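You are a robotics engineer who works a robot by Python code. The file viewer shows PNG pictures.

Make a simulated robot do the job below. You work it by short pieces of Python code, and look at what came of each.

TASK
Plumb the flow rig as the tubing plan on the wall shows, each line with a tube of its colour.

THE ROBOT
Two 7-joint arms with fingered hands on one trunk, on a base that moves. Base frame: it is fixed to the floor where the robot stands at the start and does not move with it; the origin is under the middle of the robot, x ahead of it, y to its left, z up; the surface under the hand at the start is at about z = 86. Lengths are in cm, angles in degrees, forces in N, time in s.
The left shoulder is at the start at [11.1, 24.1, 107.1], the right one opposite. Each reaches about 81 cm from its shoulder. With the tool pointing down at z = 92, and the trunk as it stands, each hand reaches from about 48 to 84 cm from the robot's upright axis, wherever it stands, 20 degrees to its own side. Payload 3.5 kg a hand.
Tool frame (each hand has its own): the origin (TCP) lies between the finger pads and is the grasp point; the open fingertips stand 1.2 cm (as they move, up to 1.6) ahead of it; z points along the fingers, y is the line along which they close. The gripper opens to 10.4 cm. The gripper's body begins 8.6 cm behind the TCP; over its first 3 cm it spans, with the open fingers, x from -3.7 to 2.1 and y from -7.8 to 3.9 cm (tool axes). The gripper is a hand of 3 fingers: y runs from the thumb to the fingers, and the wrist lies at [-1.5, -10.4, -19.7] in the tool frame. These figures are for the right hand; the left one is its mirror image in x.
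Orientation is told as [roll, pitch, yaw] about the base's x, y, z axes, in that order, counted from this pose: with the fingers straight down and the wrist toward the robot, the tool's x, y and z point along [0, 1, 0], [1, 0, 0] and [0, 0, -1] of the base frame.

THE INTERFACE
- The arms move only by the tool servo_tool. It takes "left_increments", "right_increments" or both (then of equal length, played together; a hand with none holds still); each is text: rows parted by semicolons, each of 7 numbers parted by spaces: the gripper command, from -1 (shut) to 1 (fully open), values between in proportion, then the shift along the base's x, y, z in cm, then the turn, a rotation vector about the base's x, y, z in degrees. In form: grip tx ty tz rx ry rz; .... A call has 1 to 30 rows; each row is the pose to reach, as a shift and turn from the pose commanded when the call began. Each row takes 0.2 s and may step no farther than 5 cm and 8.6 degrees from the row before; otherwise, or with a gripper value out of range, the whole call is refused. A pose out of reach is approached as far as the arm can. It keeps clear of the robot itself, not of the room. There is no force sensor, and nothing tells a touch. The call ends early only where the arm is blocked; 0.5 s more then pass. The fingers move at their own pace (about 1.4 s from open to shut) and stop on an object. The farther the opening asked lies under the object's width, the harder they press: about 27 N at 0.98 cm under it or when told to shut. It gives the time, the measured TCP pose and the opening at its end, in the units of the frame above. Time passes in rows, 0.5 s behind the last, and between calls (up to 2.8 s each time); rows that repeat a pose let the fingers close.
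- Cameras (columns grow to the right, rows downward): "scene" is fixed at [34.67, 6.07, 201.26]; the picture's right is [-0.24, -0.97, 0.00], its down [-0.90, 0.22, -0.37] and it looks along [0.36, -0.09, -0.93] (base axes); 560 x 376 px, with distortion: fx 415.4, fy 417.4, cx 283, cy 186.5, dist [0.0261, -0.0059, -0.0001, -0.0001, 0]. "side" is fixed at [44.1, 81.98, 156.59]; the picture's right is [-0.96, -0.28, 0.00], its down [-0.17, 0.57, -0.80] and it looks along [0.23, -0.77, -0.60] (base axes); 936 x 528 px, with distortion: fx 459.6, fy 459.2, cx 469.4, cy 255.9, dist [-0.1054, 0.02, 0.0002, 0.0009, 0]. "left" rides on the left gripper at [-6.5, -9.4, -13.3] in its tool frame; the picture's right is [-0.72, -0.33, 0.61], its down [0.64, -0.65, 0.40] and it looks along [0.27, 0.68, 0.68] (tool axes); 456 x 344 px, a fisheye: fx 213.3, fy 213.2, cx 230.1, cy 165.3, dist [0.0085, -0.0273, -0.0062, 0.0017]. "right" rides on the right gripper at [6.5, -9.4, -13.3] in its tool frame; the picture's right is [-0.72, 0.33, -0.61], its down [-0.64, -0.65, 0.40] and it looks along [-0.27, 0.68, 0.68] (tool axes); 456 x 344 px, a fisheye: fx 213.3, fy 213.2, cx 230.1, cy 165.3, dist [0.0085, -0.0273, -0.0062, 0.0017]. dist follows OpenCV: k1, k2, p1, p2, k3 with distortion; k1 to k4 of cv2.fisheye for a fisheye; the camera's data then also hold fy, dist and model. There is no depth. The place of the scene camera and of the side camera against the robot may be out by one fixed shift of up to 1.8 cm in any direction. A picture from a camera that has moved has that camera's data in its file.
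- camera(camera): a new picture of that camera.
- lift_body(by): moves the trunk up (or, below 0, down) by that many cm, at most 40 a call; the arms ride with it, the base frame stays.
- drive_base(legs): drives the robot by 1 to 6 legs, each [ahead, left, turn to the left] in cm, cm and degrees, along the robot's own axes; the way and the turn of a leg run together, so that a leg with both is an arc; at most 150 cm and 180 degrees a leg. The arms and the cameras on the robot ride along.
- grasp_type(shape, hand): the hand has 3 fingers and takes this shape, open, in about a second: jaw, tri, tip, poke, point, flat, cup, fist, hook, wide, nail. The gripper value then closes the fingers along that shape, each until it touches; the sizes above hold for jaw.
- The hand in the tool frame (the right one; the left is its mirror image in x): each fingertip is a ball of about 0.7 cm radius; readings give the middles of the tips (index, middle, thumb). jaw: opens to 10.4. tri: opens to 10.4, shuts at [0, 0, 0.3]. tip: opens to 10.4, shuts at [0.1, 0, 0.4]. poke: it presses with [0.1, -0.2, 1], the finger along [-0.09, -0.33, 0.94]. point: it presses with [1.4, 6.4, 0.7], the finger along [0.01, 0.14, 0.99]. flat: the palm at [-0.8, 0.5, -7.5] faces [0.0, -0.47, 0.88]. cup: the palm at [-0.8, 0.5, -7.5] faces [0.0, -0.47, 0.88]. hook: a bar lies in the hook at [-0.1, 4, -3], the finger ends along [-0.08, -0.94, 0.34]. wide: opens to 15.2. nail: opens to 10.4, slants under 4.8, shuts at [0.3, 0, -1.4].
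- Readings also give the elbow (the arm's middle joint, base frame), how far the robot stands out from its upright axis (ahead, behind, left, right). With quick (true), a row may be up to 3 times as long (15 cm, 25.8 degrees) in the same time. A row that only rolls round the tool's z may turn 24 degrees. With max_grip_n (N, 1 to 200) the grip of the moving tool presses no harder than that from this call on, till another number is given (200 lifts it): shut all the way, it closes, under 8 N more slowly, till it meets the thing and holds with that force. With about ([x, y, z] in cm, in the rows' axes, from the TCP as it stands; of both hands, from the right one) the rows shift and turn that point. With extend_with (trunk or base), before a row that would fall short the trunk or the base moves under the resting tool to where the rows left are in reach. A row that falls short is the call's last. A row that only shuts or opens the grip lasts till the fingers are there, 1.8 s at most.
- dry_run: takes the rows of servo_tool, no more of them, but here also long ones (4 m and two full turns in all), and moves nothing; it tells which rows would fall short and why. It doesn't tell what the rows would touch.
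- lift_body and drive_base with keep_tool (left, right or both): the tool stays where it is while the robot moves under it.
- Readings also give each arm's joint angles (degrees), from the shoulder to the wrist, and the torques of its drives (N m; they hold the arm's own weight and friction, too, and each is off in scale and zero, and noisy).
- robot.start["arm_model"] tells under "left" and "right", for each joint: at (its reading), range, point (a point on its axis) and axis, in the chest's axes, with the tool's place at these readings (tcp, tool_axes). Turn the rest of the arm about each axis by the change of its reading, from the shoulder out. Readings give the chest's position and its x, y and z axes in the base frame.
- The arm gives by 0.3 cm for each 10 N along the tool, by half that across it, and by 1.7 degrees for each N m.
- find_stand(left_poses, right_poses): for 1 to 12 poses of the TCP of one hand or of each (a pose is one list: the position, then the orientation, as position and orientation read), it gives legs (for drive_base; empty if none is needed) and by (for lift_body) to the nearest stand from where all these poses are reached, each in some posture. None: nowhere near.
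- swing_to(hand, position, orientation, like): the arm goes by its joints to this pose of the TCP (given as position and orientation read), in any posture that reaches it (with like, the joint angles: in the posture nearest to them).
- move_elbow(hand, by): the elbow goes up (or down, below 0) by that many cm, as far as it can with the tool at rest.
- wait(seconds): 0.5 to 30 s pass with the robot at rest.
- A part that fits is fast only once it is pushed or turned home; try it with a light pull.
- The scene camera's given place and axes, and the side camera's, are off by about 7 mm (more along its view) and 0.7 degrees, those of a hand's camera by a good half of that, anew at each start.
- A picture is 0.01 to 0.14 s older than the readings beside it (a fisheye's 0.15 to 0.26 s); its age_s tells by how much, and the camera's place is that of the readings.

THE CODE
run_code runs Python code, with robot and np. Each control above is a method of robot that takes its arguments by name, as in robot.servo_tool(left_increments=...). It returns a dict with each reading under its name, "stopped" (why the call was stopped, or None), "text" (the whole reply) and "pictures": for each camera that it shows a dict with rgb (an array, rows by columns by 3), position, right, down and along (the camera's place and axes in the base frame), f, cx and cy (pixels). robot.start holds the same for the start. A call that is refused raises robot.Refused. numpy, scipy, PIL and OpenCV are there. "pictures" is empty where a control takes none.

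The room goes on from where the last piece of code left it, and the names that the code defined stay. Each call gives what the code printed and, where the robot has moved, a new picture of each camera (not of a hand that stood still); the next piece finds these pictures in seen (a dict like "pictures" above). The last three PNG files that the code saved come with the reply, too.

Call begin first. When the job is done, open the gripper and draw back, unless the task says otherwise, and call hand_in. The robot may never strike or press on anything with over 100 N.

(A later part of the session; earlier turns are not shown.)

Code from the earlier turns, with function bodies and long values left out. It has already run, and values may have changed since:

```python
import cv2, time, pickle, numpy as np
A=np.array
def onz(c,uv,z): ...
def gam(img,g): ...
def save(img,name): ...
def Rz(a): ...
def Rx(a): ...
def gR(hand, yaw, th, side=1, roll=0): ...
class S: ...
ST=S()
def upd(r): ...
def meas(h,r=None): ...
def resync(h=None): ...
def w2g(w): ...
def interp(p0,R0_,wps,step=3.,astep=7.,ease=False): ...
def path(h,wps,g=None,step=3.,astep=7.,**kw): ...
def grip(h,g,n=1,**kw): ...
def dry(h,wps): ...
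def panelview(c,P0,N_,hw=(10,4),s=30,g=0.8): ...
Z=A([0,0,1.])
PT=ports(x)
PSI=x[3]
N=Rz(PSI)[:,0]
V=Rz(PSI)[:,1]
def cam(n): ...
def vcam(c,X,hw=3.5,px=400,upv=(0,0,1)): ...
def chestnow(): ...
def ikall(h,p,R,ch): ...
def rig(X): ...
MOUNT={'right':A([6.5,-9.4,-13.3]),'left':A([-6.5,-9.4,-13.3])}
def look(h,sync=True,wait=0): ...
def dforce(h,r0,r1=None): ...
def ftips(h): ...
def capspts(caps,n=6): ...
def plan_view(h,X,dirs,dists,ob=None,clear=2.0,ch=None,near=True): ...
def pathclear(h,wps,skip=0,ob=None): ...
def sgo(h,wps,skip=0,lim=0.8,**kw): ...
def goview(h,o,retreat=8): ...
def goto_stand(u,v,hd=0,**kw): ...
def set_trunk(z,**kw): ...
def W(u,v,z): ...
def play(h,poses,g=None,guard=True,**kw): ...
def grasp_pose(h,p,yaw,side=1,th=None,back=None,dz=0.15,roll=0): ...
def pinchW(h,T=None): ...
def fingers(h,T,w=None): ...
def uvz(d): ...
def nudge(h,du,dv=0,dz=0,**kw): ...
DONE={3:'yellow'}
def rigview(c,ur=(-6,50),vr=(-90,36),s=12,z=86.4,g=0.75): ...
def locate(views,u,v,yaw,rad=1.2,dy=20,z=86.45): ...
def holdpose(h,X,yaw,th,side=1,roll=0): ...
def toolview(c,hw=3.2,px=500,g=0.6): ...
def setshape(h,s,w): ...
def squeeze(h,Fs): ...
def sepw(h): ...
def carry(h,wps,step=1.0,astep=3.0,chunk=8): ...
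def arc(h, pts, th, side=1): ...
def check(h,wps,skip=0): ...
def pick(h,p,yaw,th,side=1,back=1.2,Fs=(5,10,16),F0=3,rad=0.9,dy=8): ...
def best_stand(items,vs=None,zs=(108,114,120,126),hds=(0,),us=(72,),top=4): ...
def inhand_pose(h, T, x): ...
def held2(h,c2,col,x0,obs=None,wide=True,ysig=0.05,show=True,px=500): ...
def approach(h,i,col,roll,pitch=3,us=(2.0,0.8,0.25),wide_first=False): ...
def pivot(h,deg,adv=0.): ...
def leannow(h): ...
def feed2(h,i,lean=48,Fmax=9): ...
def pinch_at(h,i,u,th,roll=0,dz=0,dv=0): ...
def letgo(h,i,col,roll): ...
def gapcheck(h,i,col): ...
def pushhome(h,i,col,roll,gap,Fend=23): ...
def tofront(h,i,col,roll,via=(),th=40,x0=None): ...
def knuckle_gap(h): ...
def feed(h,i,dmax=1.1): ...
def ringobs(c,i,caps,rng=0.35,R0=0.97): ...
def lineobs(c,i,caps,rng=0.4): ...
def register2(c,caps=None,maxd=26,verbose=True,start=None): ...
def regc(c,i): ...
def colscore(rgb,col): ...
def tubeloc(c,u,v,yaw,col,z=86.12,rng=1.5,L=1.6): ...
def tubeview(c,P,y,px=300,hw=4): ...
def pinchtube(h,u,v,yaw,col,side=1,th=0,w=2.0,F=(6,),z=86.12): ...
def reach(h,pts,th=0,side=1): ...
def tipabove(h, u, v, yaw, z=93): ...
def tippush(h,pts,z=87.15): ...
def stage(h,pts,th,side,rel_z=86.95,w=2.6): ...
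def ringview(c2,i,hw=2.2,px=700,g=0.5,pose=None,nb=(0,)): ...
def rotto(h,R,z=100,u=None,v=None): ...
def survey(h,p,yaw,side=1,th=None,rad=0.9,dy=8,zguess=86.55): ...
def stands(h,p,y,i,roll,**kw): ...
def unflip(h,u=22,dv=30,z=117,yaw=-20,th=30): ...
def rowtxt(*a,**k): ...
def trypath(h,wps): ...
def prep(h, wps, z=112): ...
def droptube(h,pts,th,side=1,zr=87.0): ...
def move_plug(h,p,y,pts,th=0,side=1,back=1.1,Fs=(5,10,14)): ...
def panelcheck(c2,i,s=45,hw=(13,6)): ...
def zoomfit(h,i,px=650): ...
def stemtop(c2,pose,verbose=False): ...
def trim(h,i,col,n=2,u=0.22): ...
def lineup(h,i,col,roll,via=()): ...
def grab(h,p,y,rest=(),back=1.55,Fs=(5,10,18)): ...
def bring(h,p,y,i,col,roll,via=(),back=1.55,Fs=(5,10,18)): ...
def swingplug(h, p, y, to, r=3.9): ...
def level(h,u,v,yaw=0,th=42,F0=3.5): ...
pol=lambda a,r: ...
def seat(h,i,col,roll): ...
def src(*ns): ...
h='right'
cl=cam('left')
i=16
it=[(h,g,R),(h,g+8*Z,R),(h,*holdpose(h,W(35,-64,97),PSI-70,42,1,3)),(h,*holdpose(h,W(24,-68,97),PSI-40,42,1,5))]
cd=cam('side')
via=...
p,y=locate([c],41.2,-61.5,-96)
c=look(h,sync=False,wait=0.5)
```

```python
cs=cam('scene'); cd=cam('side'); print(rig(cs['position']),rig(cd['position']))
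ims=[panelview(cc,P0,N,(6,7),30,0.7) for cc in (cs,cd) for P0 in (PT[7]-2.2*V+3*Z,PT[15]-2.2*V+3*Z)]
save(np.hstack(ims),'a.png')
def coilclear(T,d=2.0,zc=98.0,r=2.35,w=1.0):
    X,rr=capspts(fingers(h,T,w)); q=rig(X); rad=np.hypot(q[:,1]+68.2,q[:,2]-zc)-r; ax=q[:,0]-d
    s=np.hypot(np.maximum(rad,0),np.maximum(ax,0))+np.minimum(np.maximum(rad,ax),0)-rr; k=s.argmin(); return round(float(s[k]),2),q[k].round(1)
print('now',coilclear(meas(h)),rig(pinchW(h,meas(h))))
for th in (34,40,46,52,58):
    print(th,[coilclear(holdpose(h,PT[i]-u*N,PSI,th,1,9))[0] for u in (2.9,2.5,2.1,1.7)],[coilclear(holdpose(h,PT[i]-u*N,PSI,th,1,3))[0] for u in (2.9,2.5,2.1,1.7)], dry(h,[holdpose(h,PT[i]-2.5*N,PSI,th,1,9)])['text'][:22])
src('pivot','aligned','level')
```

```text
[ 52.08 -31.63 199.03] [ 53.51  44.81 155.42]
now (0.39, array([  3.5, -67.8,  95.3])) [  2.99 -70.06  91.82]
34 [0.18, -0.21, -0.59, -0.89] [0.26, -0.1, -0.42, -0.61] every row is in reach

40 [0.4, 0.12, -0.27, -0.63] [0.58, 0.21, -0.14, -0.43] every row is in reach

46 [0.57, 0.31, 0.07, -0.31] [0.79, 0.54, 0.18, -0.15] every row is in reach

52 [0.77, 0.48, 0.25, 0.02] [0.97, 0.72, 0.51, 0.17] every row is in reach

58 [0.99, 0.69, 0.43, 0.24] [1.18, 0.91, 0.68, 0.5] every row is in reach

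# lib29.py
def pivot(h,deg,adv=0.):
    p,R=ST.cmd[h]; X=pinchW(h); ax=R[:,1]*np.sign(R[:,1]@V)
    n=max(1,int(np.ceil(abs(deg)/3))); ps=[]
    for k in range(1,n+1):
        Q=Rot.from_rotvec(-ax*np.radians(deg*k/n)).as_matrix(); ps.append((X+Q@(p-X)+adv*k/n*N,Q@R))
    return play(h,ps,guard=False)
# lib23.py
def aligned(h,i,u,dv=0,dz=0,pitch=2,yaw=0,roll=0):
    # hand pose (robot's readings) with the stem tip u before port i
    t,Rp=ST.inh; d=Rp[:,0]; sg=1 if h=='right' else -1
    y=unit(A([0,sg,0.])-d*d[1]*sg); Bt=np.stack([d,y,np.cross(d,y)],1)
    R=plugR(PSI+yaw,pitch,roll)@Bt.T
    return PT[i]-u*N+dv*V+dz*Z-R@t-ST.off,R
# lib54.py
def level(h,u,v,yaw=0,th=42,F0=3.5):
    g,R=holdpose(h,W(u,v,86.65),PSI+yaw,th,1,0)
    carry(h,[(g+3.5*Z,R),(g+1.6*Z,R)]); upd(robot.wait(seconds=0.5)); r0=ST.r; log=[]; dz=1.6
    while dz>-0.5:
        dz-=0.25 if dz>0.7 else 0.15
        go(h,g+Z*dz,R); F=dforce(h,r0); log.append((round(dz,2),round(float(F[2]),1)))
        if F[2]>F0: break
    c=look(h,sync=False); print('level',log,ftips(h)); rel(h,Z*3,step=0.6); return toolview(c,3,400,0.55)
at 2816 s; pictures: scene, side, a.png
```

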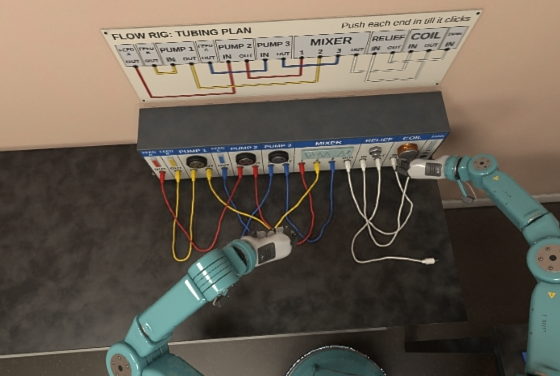

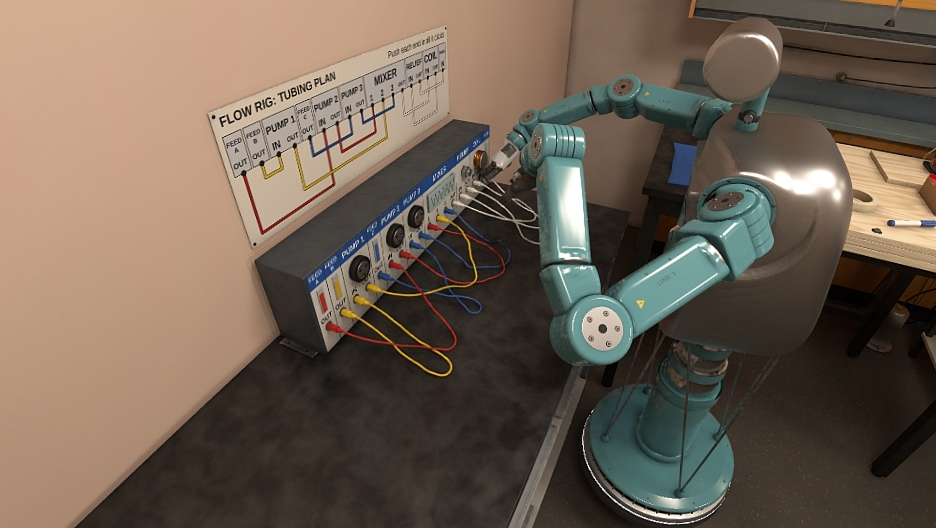

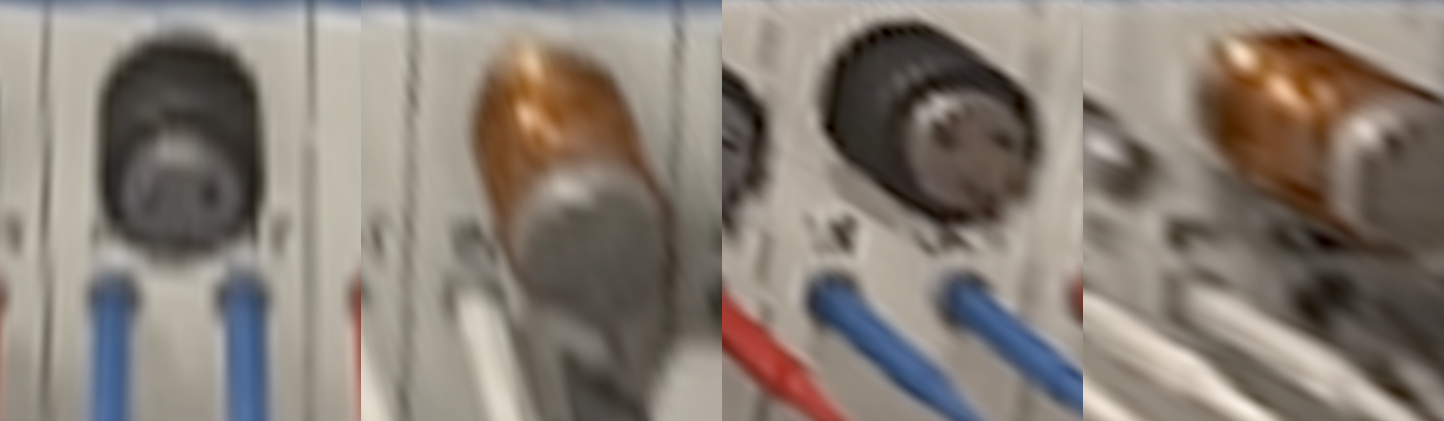

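```python
upd(robot.wait(seconds=0.5)); rA=ST.r
nudge(h,-1.0); upd(robot.wait(seconds=0.7)); print('force change on backing off',uvz(dforce(h,rA)))
nudge(h,-1.0)
src('plan_view','body','park'); print(ST.r[h+'_fingertips'])
```

```text
force change on backing off [-0.56 -0.79  0.55]
# lib13.py
# lib13.py
# lib14.py
(h, o, retreat=8)
[[0.43, 1.05, -1.36], [-0.89, -0.15, -5.87], [0.29, -1.32, -1.43]]
at 2819 s; pictures: scene, right, side
```

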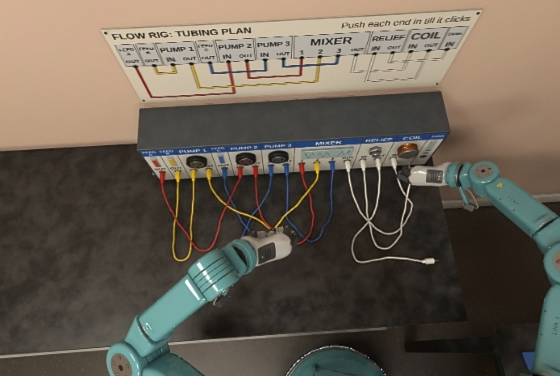

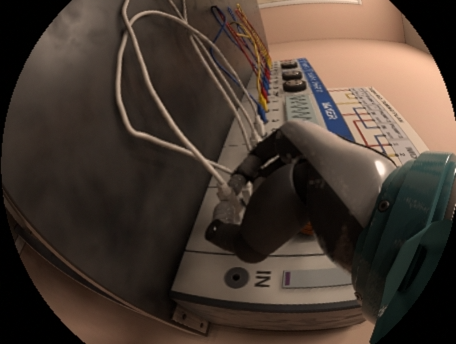

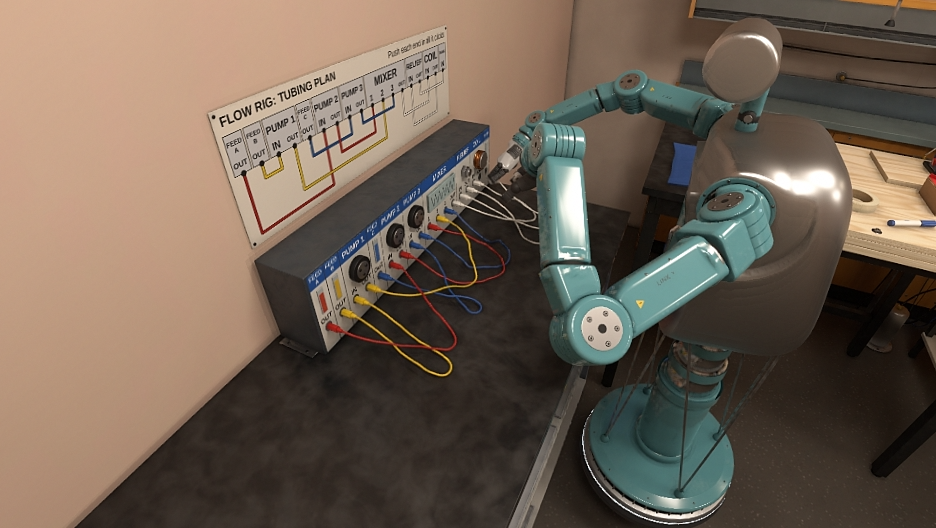

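```python
X=W(2.8,-68,95.3)
dirs=[-V+0.2*N,-V+0.3*N-0.1*Z,-V+0.35*N-0.25*Z]
o=plan_view('left',X,dirs,(16,19,22,26))
for t in o[:5]: print(round(t[0],1),rig(t[1]).round(1),t[3])
```

```text
-6.7 [  6.2 -64.  107.4] {'di': 1, 'D': 19, 'px': (120, 90), 'mg': 29, 'sep': 5.1, 'env': 2.0, 'rot': 81}
-7.2 [  7.2 -62.8 106.6] {'di': 0, 'D': 19, 'px': (120, 90), 'mg': 20, 'sep': 5.2, 'env': 2.7, 'rot': 91}
-7.4 [  9.  -66.6 106.8] {'di': 2, 'D': 19, 'px': (120, 90), 'mg': 29, 'sep': 3.6, 'env': 4.1, 'rot': 91}
-7.4 [  6.2 -65.8 107.8] {'di': 2, 'D': 19, 'px': (120, 90), 'mg': 29, 'sep': 4.5, 'env': 2.4, 'rot': 78}
-7.4 [ 10.  -63.3 105.3] {'di': 0, 'D': 19, 'px': (120, 90), 'mg': 21, 'sep': 4.4, 'env': 3.3, 'rot': 103}
at 2819 s; pictures: none, as the robot has not moved
```

```python
o=plan_view('left',X,dirs,(22,25),clear=3.0)
for t in o[:8]: print(round(t[0],1),rig(t[1]).round(1),t[3],rig(t[1]+t[2]@MOUNT['left']).round(1))
print(ST.r['left_joint angles'], rig(ST.cmd['left'][0]))
```

```text
-7.3 [  7.8 -59.8 106.6] {'di': 0, 'D': 22, 'px': (120, 90), 'mg': 30, 'sep': 7.5, 'env': 3.3, 'rot': 91} [  7.1 -46.4  95.3]
-7.4 [ 10.5 -60.4 105.3] {'di': 0, 'D': 22, 'px': (120, 90), 'mg': 30, 'sep': 6.7, 'env': 3.9, 'rot': 103} [  7.1 -46.4  95.3]
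-7.7 [  9.9 -61.8 106.7] {'di': 1, 'D': 22, 'px': (120, 90), 'mg': 35, 'sep': 6.3, 'env': 4.3, 'rot': 93} [  9.1 -47.   97.4]
-8.0 [  9.7 -61.9 106.6] {'di': 1, 'D': 22, 'px': (75, 170), 'mg': 25, 'sep': 7.0, 'env': 4.2, 'rot': 79} [  9.1 -47.   97.4]
-8.0 [  8.9 -61.5 104.1] {'di': 0, 'D': 22, 'px': (170, 90), 'mg': 30, 'sep': 3.8, 'env': 4.1, 'rot': 107} [  7.1 -46.4  95.3]
-8.1 [ 12.9 -60.9 103.4] {'di': 0, 'D': 22, 'px': (120, 90), 'mg': 28, 'sep': 6.1, 'env': 3.8, 'rot': 116} [  7.1 -46.4  95.3]
-8.1 [ 12.4 -62.4 105.1] {'di': 1, 'D': 22, 'px': (120, 90), 'mg': 31, 'sep': 5.7, 'env': 4.1, 'rot': 106} [  9.1 -47.   97.4]
-8.2 [  7.2 -63.1 108.5] {'di': 2, 'D': 22, 'px': (120, 90), 'mg': 35, 'sep': 6.7, 'env': 3.6, 'rot': 78} [  9.9 -47.8 100.4]
[66.3, 56.5, -25.5, 127.0, 86.1, -78.2, -42.9] [ 24.39 -30.18 111.91]
at 2819 s; pictures: none, as the robot has not moved
```

```python
oo=o[2]; print(dry('left',[(oo[1]-8*N,oo[2]),(oo[1],oo[2])])['text'][:100],pathclear('left',[(oo[1]-8*N,oo[2]),(oo[1],oo[2])]))
r_=goview('left',oo)
cl=look('left',wait=0.7); print(rig(cl['position']))
vc=vcam(cl,W(3.5,-68,95),7,800); save(gam(vc['rgb'],0.6),'a.png')
```

```text
every row is in reach
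left fingertips at the last pose, as now bent (base frame): [[65.9, -30.0, 105 (np.float64(6.3), np.float64(4.3))
Traceback (most recent call last):
  File "code246", line 2, in <module>
    r_=goview('left',oo)
  File "code27", line 11, in goview
    for wps in ([(t[1],t[2])],[(ST.cmd[h][0]+A([-3,-retreat if h=='right' else retreat,3]),t[2]),(t[1],t[2])],[(t[1]+A([-3,-retreat if h=='right' else retreat,5]),t[2]),(t[1],t[2])]):
                  ~^^^
IndexError: invalid index to scalar variable.
at 2819 s; pictures: scene, side
```

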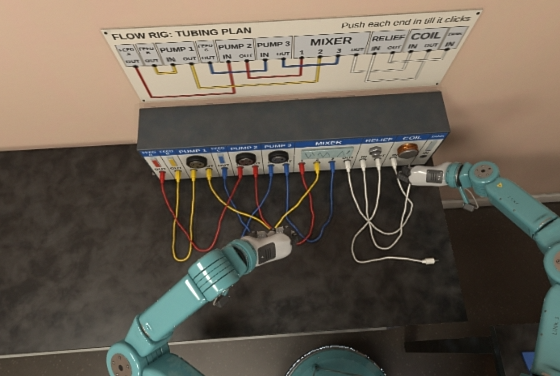

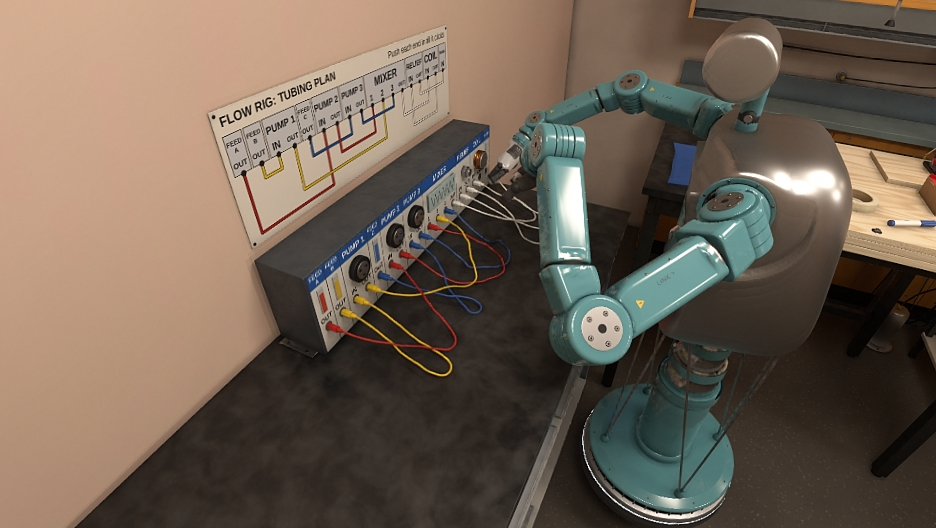

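```python
Lpark=ST.cmd['left']
wl=[(oo[1]-8*N+6*V+2*Z,oo[2]),(oo[1],oo[2])]
sgo('left',wl)
cl=look('left',wait=0.7); print(rig(cl['position']))
vc=vcam(cl,W(3.5,-68,95),7,800); save(gam(vc['rgb'],0.6),'a.png')
```

```text
elbow left -> 107.46 
[  9.28 -47.38  97.24]
at 2826 s; pictures: scene, left, side, a.png
```

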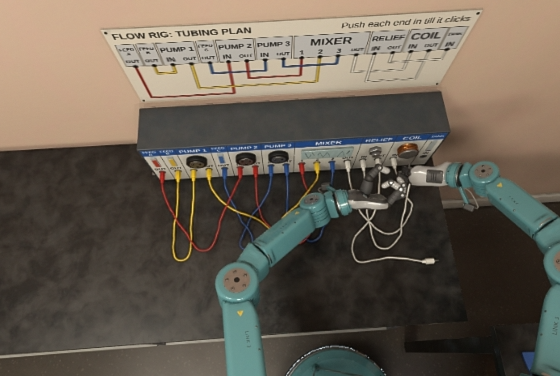

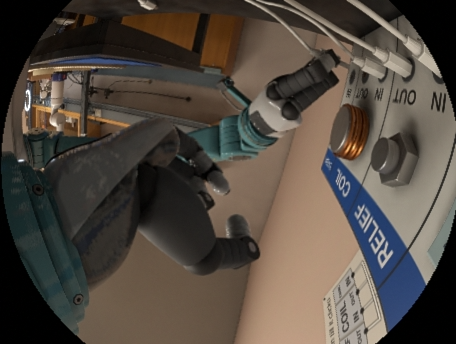

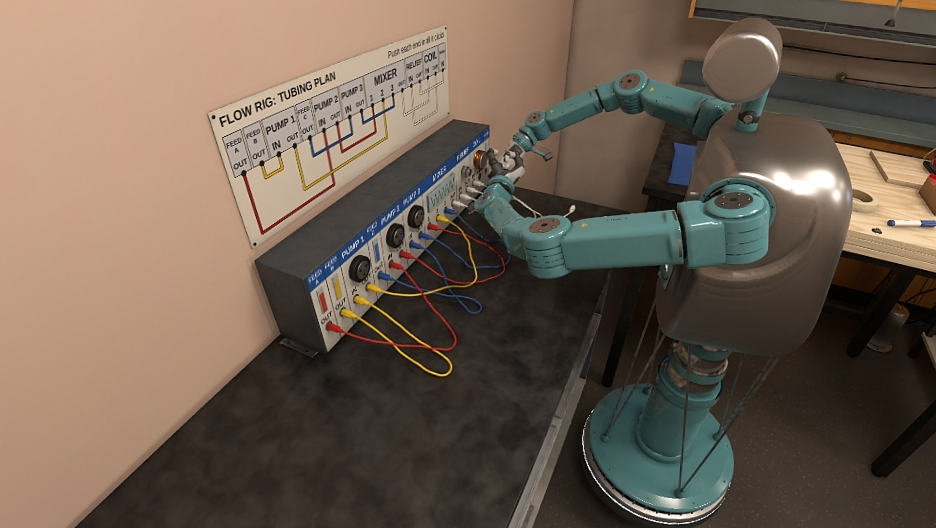

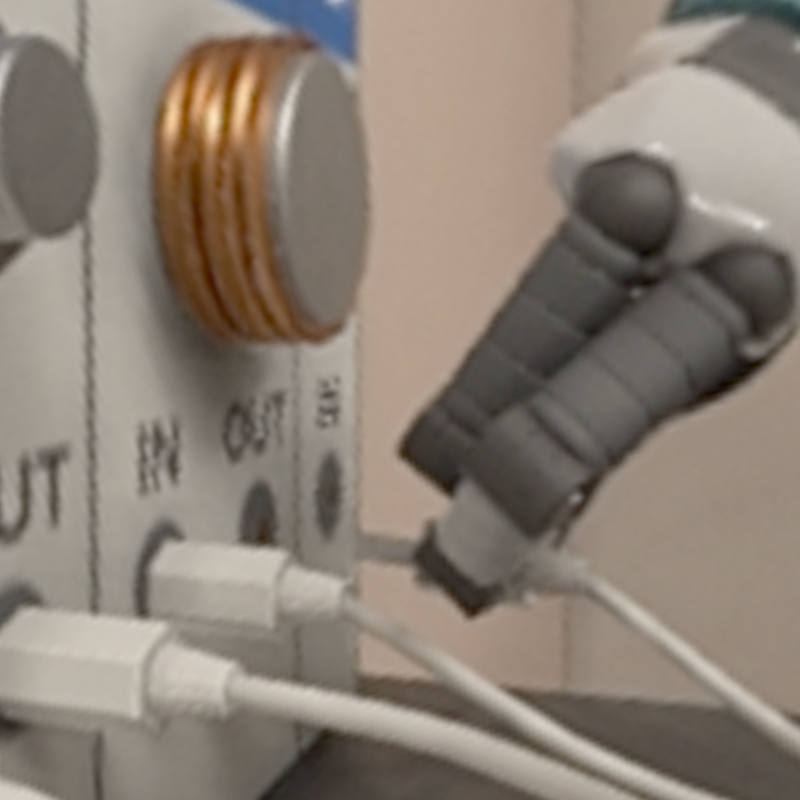

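```python
def sideview(px=600,hw=5,ctr=None,caps=True):
    cl=look('left',wait=0.5); vc=vcam(cl,W(3.0,-68.5,94.2) if ctr is None else ctr,hw,px); return gam(vc['rgb'],0.6)
resync(h)
ims=approach(h,i,'white',9,pitch=4,us=(0.8,0.25)); ims.append(trim(h,i,'white'))
print('knuckle %.2f lean %.0f'%(knuckle_gap(h),leannow(h)))
save(np.hstack(ims),'b.png'); save(sideview(800),'a.png')
```

```text
u 0.8 tip [ 0.66 -0.06 -0.03] ports 2 shift [-0.    0.01 -0.05] x [ 1.13 -0.18  0.09 -1.01 30.37 25.31]
 u 0.25 tip [ 0.25 -0.01 -0.07] ports 3 shift [-0.02 -0.01 -0.06] x [ 1.15 -0.17  0.08 -0.66 30.41 24.65]
  fix tip [ 0.24 -0.02 -0.08] ports 3
  fix tip [0.23 0.   0.07] ports 3
   stem edge [ 0.01  0.02  0.01 -0.02] e [-0.06  0.5   0.87]
  trim tip [0.23 0.01 0.08]
   stem edge [-0.    0.01  0.01 -0.01] e [-0.06  0.5   0.87]
  trim tip [0.23 0.01 0.07]
knuckle 0.92 lean 34
at 2831 s; pictures: scene, right, side, b.png, a.png
```

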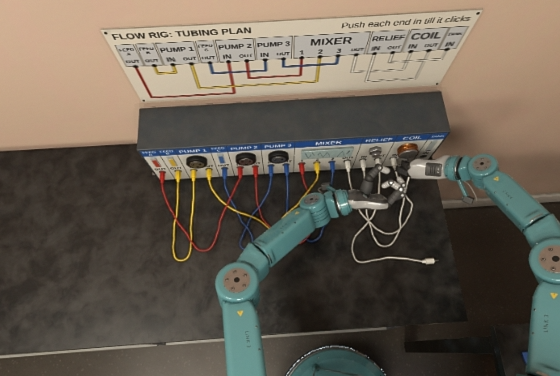

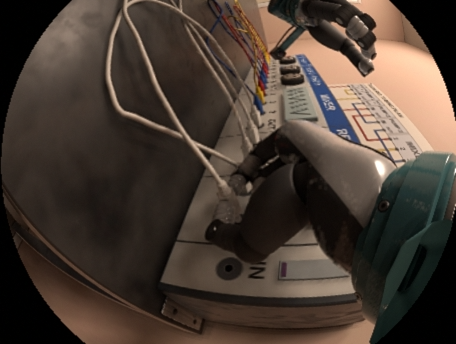

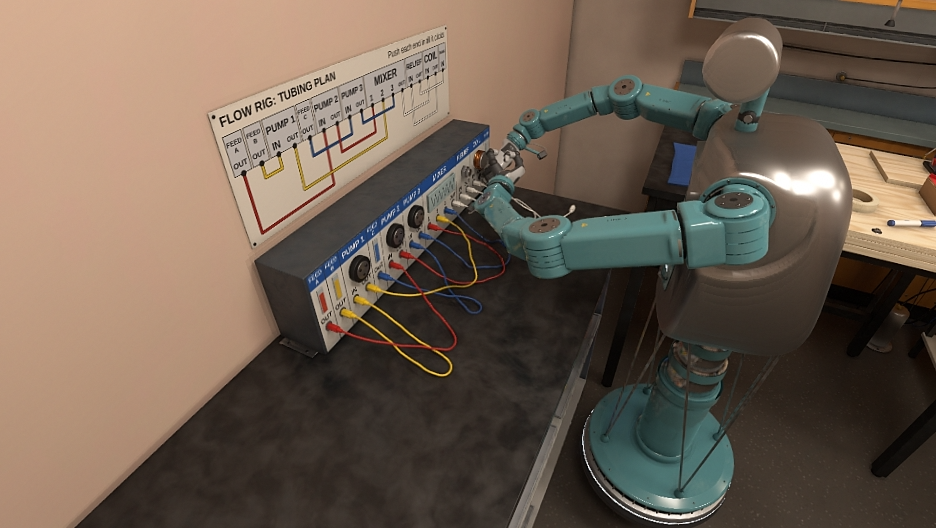

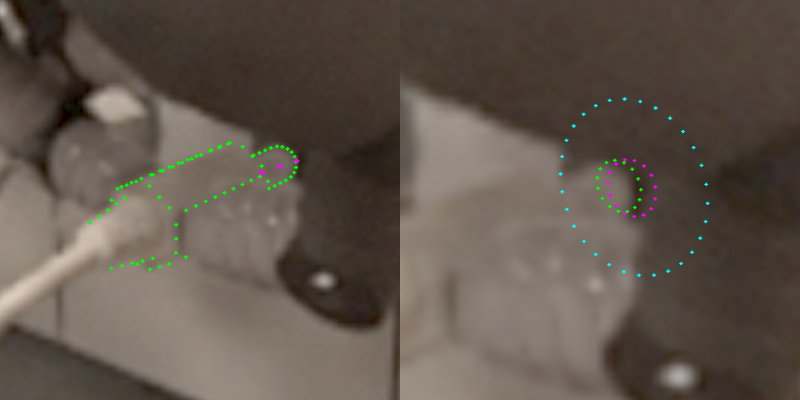

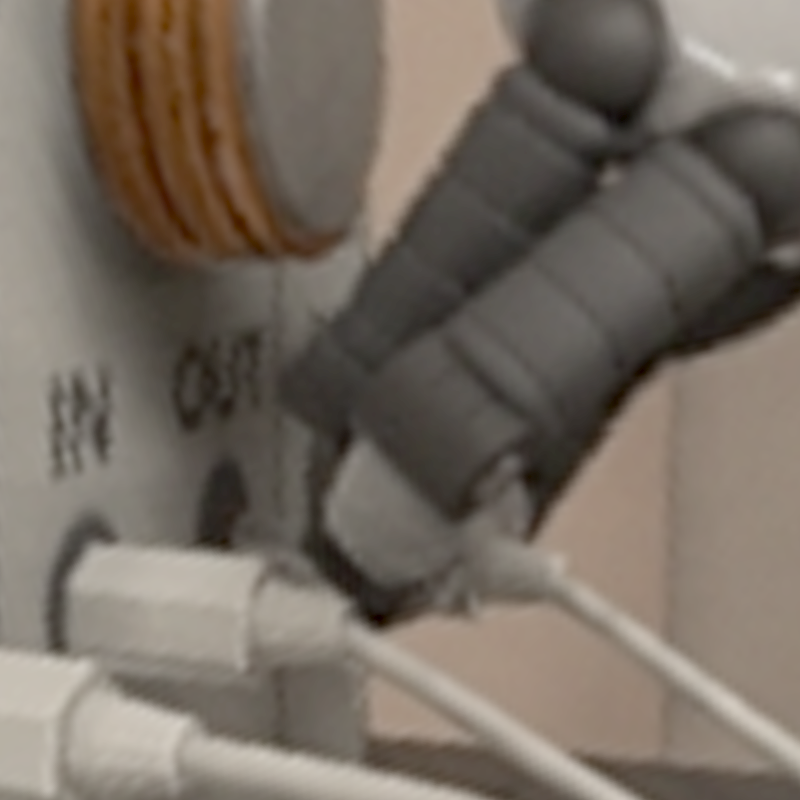

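```python
code='''
def feed3(h,i,dmax=0.9,d0=0.55,l0=34):
    e=ST.e; nudge(h,e[0]-0.15,-e[1]*0.7,-e[2]*0.7); upd(robot.wait(seconds=0.5)); r0=ST.r; X0=pinchW(h,meas(h)); d=-0.15; ST.r0=r0; log=[]; ok=False
    for k in range(11):
        ln=leannow(h)
        if d>0.33 and ln<47 and (d0+0.07*(ln-l0)<d+0.45 or knuckle_gap(h)<d+0.45): pivot(h,5,0.12)
        else: nudge(h,0.18)
        upd(robot.wait(seconds=0.5)); F=uvz(dforce(h,r0)); m=uvz(pinchW(h,meas(h))-X0); d=m[0]-0.15; log.append((round(float(d),2),round(float(-F[0]),1),round(leannow(h))))
        if F[0]<-5.5 and d<0.3: break
        if d>dmax or (F[0]<-11 and d>=0.35): ok=True; break
    else: ok=d>0.55
    print('  feed',log,'F',F,'m',m,ftips(h),ok); return ok
def raised(h,i,col,roll):
    up=Rz(PSI)@Rx(roll)@Z; p,R=pinch_at(h,i,4.5,46,roll)
    path(h,[(p+0.7*N+up*1.0,R),(p+up*2.5,R)],step=1,astep=3,guard=False)
    return gapcheck(h,i,col)
def pushhome3(h,i,col,roll,gap,Fend=23):
    up=Rz(PSI)@Rx(roll)@Z; gap=max(gap,0)
    p,R=pinch_at(h,i,3.5+gap,46,roll,dz=-0.25*gap); path(h,[(p+up*2.0,R),(p+up*0.15,R)],step=1,astep=3,guard=False)
    grip(h,w2g(0.5),2,max_grip_n=8); upd(robot.wait(seconds=0.7))
    if gap>0.3: nudge(h,0,0,0.25*gap); upd(robot.wait(seconds=0.5))
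    r1=ST.r; p1=meas(h)[0]; c0=ST.cmd[h]; log=[]; w=ST.r[h+'_width']
    for k in range(int(14+gap*5)):
        nudge(h,0.22); upd(robot.wait(seconds=0.5)); F=uvz(dforce(h,r1)); log.append((round(float(uvz(meas(h)[0]-p1)[0]),2),round(float(-F[0]),1)))
        if F[0]<-Fend or np.hypot(F[1],F[2])>14: break
    print('  push w %.2f'%w,log,'F',F,ftips(h)); cp=look(h,sync=False); sv=sideview(400)
    play(h,interp(*ST.cmd[h],[(c0[0]+(0.3+gap)*N,c0[1])],0.8,3),guard=False); grip(h,w2g(2.1),2,max_grip_n=200)
    g,ims=raised(h,i,col,roll)
    return g,[toolview(cp,3,400,0.55),sv]+ims
'''
open('lib57.py','w').write(code); exec(code)
ok=feed3(h,i); c1=look(h,sync=False)
save(np.hstack([toolview(c1,3,600,0.55),sideview(600)]),'a.png')
```

```text
feed [(0.08, 0.1, 34), (0.25, 0.7, 34), (0.4, 3.2, 34), (0.5, 4.7, 39), (0.45, 5.4, 44), (0.49, 7.3, 44), (0.59, 9.4, 44), (0.59, 10.8, 44), (0.85, 13.7, 44)] F [-13.71  -1.57  -1.28] m [ 1.    0.08 -0.21] w 0.86 idx [ 0.48  0.99 -1.4 ] th [ 0.38 -1.17 -1.6 ] True
at 2843 s; pictures: scene, right, side, a.png
```

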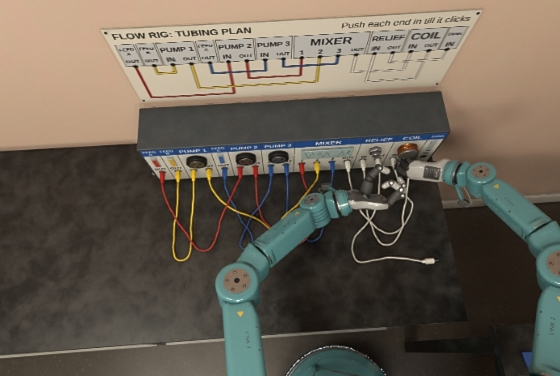

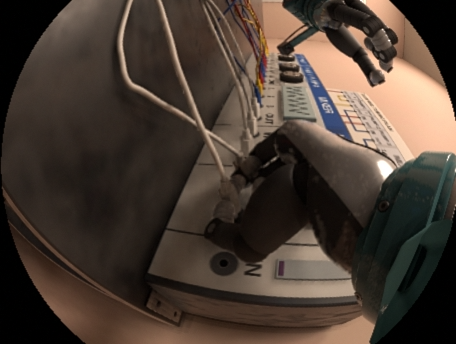

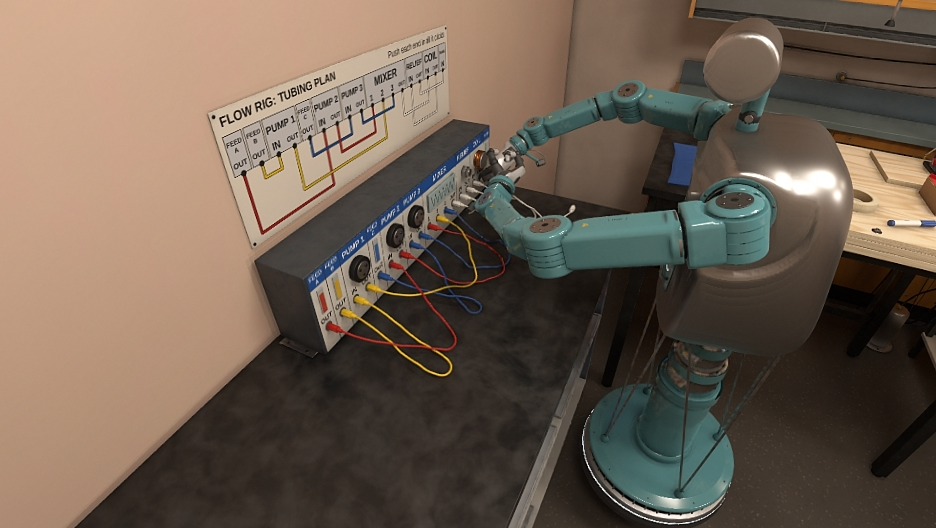

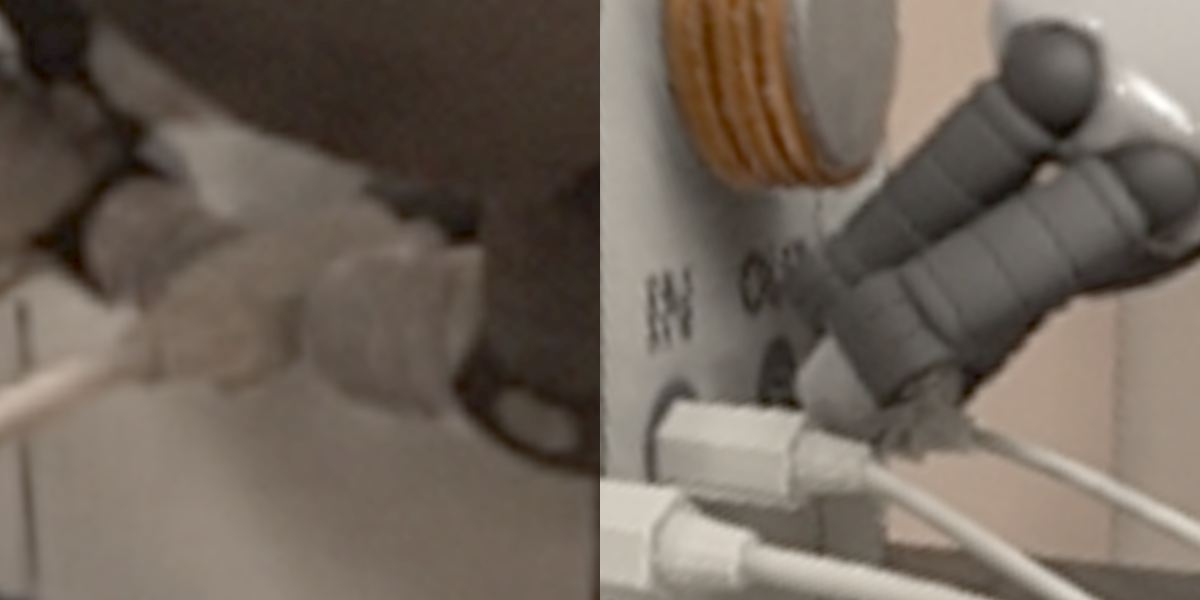

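```python
DONE[i]='white'
nudge(h,-0.3); grip(h,w2g(2.1),2,max_grip_n=200)
gap,ims=raised(h,i,'white',9); ims=ims+[sideview(400)]; save(np.hstack(ims),'a.png')
if gap<1.15:
    gap,im3=pushhome3(h,i,'white',9,max(gap,0.9)); save(np.hstack(im3+[sideview(400)]),'b.png')
print(gap)
```

```text
port 17 gap -0.20 roll 6 score 1 [-0.2, -0.2, -0.2]
  push w 0.65 [(0.4, -0.6), (0.51, -0.2), (0.62, 2.2), (0.67, 5.2), (0.71, 8.0), (0.92, 9.8), (1.44, 7.5), (1.38, 10.2), (1.39, 13.8), (1.41, 18.4), (1.37, 23.4)] F [-23.4   -2.67   0.46] w 0.71 idx [ 0.3   1.   -1.46] th [ 0.39 -1.06 -1.61]
port 17 gap -0.20 roll 42 score 10 [-0.14, -0.14, -0.14]
-0.2
at 2869 s; pictures: scene, right, side, a.png, b.png
```

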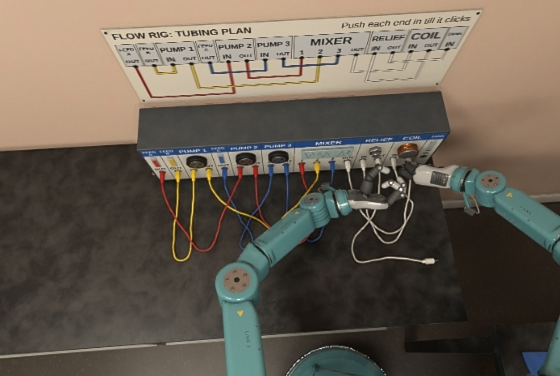

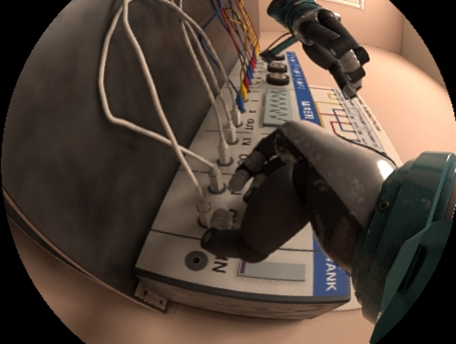

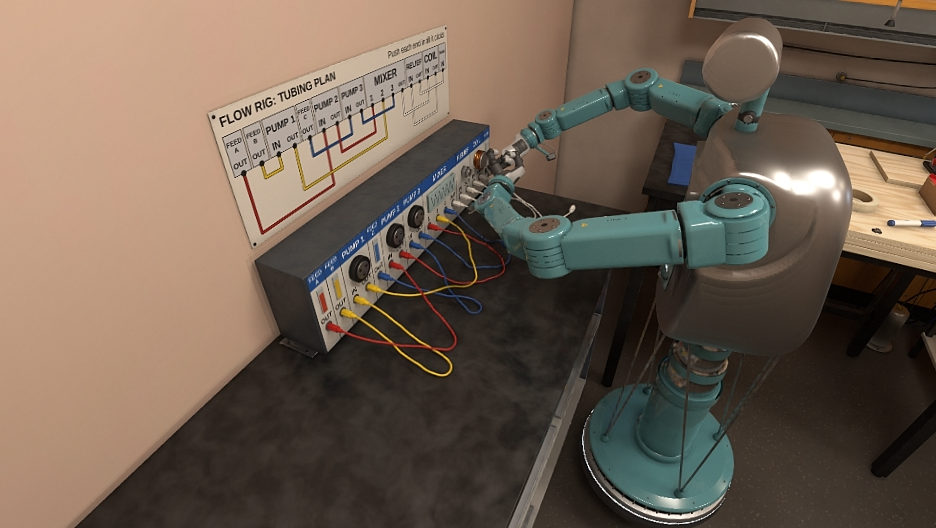

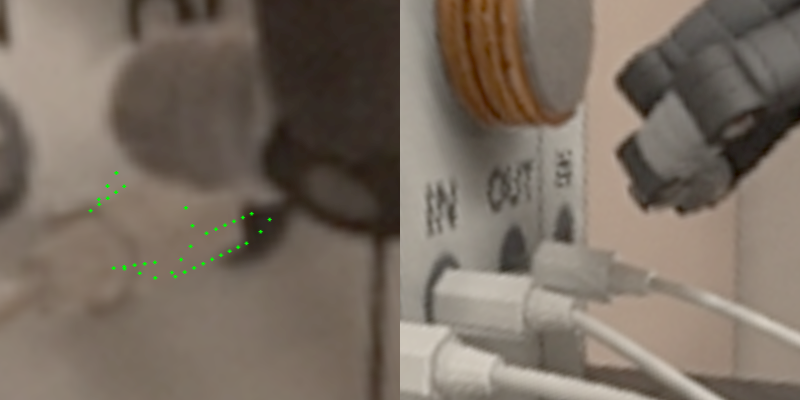

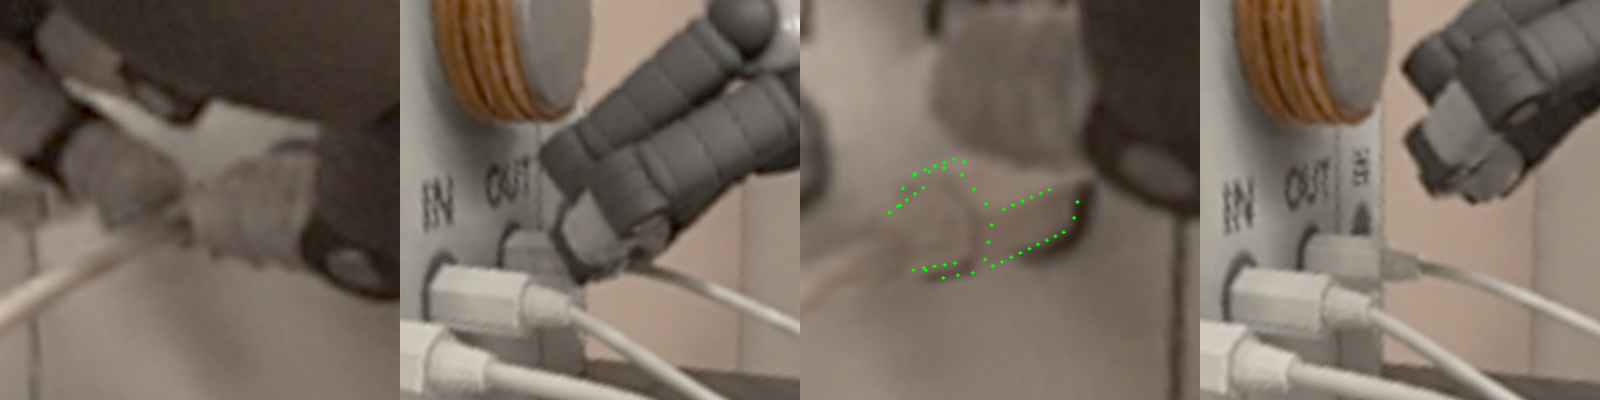

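```python
OFF17=ST.off.copy(); print(uvz(OFF17))
sgo('left',[wl[0],Lpark])
nudge(h,-6,0,4)
sgo(h,[(W(24,-68,103),gR(h,PSI-20,12))]); c=look(h,wait=0.5); save(rigview(c,(0,48),(-82,-28),14),'b.png')
p,y=locate([c],28.7,-73.8,-88); i=17
g,R=grasp_pose(h,p,y,1,42,1.5)
it=[(h,g,R),(h,g+8*Z,R),(h,*holdpose(h,W(24,-74,95),PSI-60,42,1,3)),(h,*holdpose(h,W(17,-74,95),PSI-35,42,1,5))]
print(best_stand(it,vs=(-50,-46),zs=(114,118,122),us=(78,82,86),top=6))
it2=[(h,*holdpose(h,PT[i]-2.5*N,PSI,th,1,9)) for th in (30,46)]
print(best_stand(it2,vs=(-54,-52,-50),zs=(114,118,122),us=(72,),top=6))
```

```text
[ 0.   -0.04  0.01]
plug [ 28.78 -73.58] -88.1 [7.06, 63.8, 72.5]
[(28, 86, -46, 0, 122), (27, 86, -46, 0, 118), (27, 86, -50, 0, 122), (25, 86, -46, 0, 114), (25, 86, -50, 0, 118), (25, 82, -46, 0, 122)]
[(36, 72, -54, 0, 114), (33, 72, -52, 0, 114), (31, 72, -50, 0, 114), (24, 72, -54, 0, 118), (21, 72, -52, 0, 118), (17, 72, -50, 0, 118)]
at 2877 s; pictures: scene, right, left, side, b.png
```

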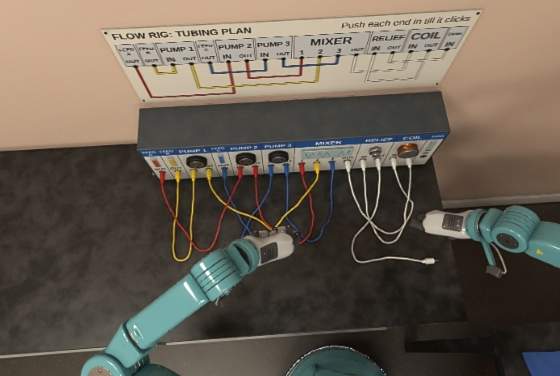

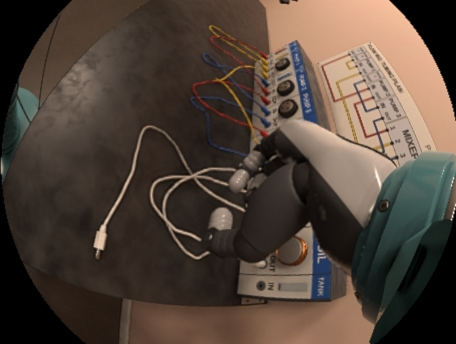

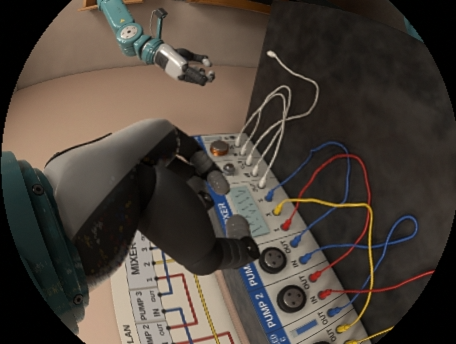

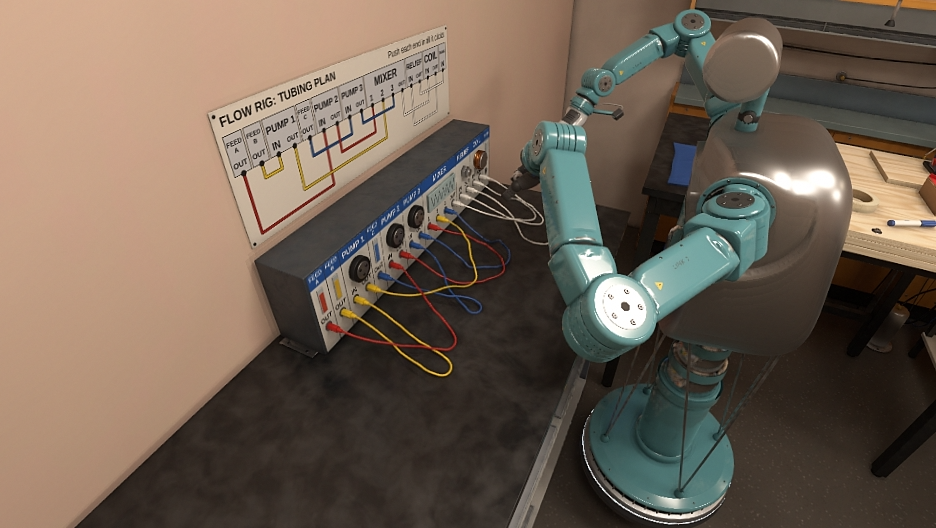

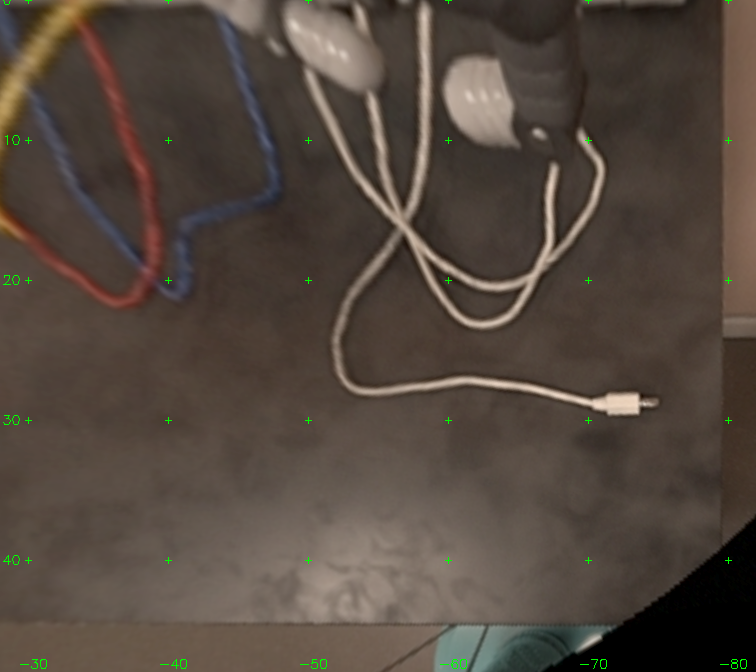

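```python
sgo(h,[(W(22,-70,106),gR(h,PSI-40,20))])
goto_stand(83,-48); set_trunk(118); resync(h); resync('left')
print(ST.r[h+'_joint angles'])
via=[holdpose(h,W(27,-73,93),PSI-80,42,1,0),holdpose(h,W(24,-74,96),PSI-60,42,1,3),holdpose(h,W(17,-74.5,96),PSI-35,42,1,5)]
c=look(h,wait=0.5); p,y=locate([c],28.8,-73.6,-88)
grab(h,p,y,via)
c=look(h,sync=False,wait=0.5); save(toolview(c,3,400,0.55),'a.png'); print(check(h,via),ST.r[h+'_joint angles'])
```

```text
drive None [ 8.98 -7.88 -9.7 ] -> [-2.11, -4.23, -9.8]
stand [ 83.14 -48.5 ] -0.20793612015113005
[60.6, 30.1, -21.4, 122.5, -128.1, 108.0, 172.4]
plug [ 28.78 -73.7 ] -88.2 [7.42, 70.1, 70.5]
prep: right hand would fall short: row 1, 2, 3, 4, 5 (row 1: joint 5, 6, 7 at its end (1 is at the shoulder); short by 0.4 cm and 2.0 degrees; another posture of the 
swing margin (np.float64(13.206752155356895), array([ 130.66,   29.59, -112.61,   99.82,   64.41,  -94.18,   48.56]))
dry: right hand would fall short: row 1 (row 1: joint 6, 7 at its end (1 is at the shoulder); short by 0.9 cm and 0.0 degrees; another posture of the arm reaches the last pose; with extend_with the robot looks for a place from which the rows are in reach)
right fingertips at the last pose, as now bent (base frame): [[45.1, -29.8, 113.4], [43.3, -31.2, 116.9], [42.0, -32.2, 113.4]]
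Traceback (most recent call last):
  File "code252", line 6, in <module>
    grab(h,p,y,via)
    ~~~~^^^^^^^^^^^
Halt
at 2883 s; pictures: scene, right, left, side
```

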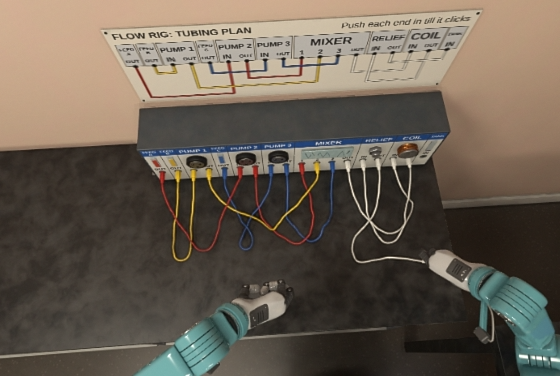

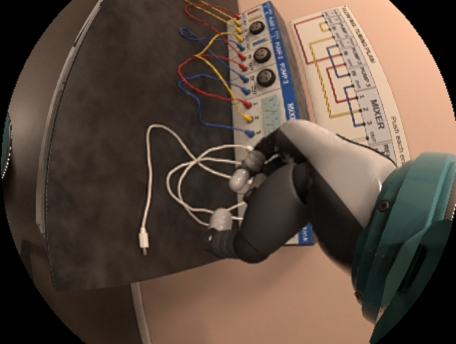

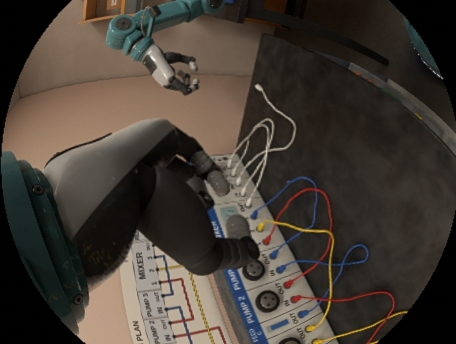

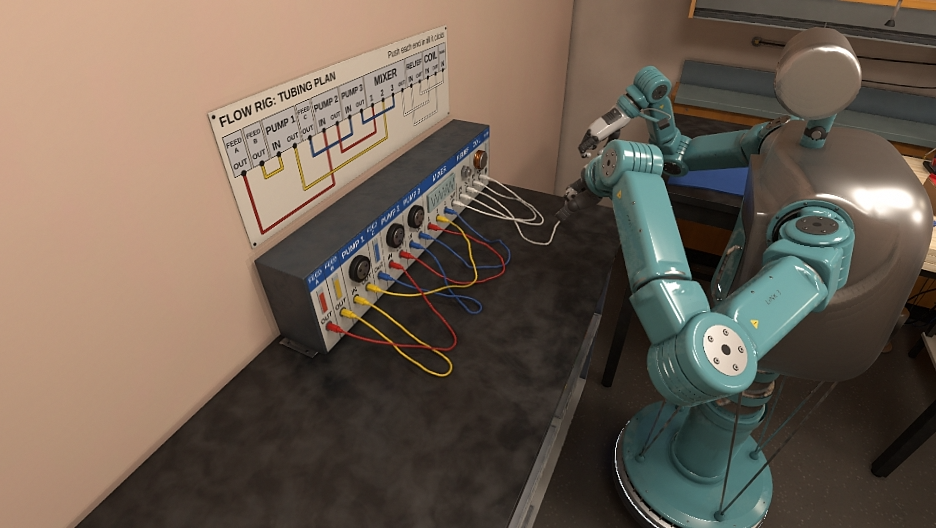

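```python
src('unflip')
set_trunk(126); resync(h); resync('left'); print(rig(ST.cmd[h][0]),ST.r[h+'_joint angles'])
Rt=gR(h,PSI-55,25); P=W(28,-68,116)
qs,mg,E=ikall(h,P,Rt,chestnow()); ok=np.where((qs[:,5]<0)&(E[:,2]>108))[0]; k=ok[np.argmax(mg[ok])]; print(qs[k],mg[k],E[k])
q0=A(ST.r[h+'_joint angles'])
```

```text
# lib42.py
lift None [0.88, -4.52, 126.01] [0.9819, -0.1674, -0.0886] [-35.4, 40.0]
[ 32.93 -67.67 114.41] [58.4, 29.4, -23.0, 116.9, -129.3, 105.2, 169.6]
[ 123.68   43.   -110.16  107.76   70.18  -61.72   28.8 ] 36.2380102541909 [ 16.82 -50.5  136.4 ]
(hand, q, full=False)
at 2885 s; pictures: scene, right, left, side
```

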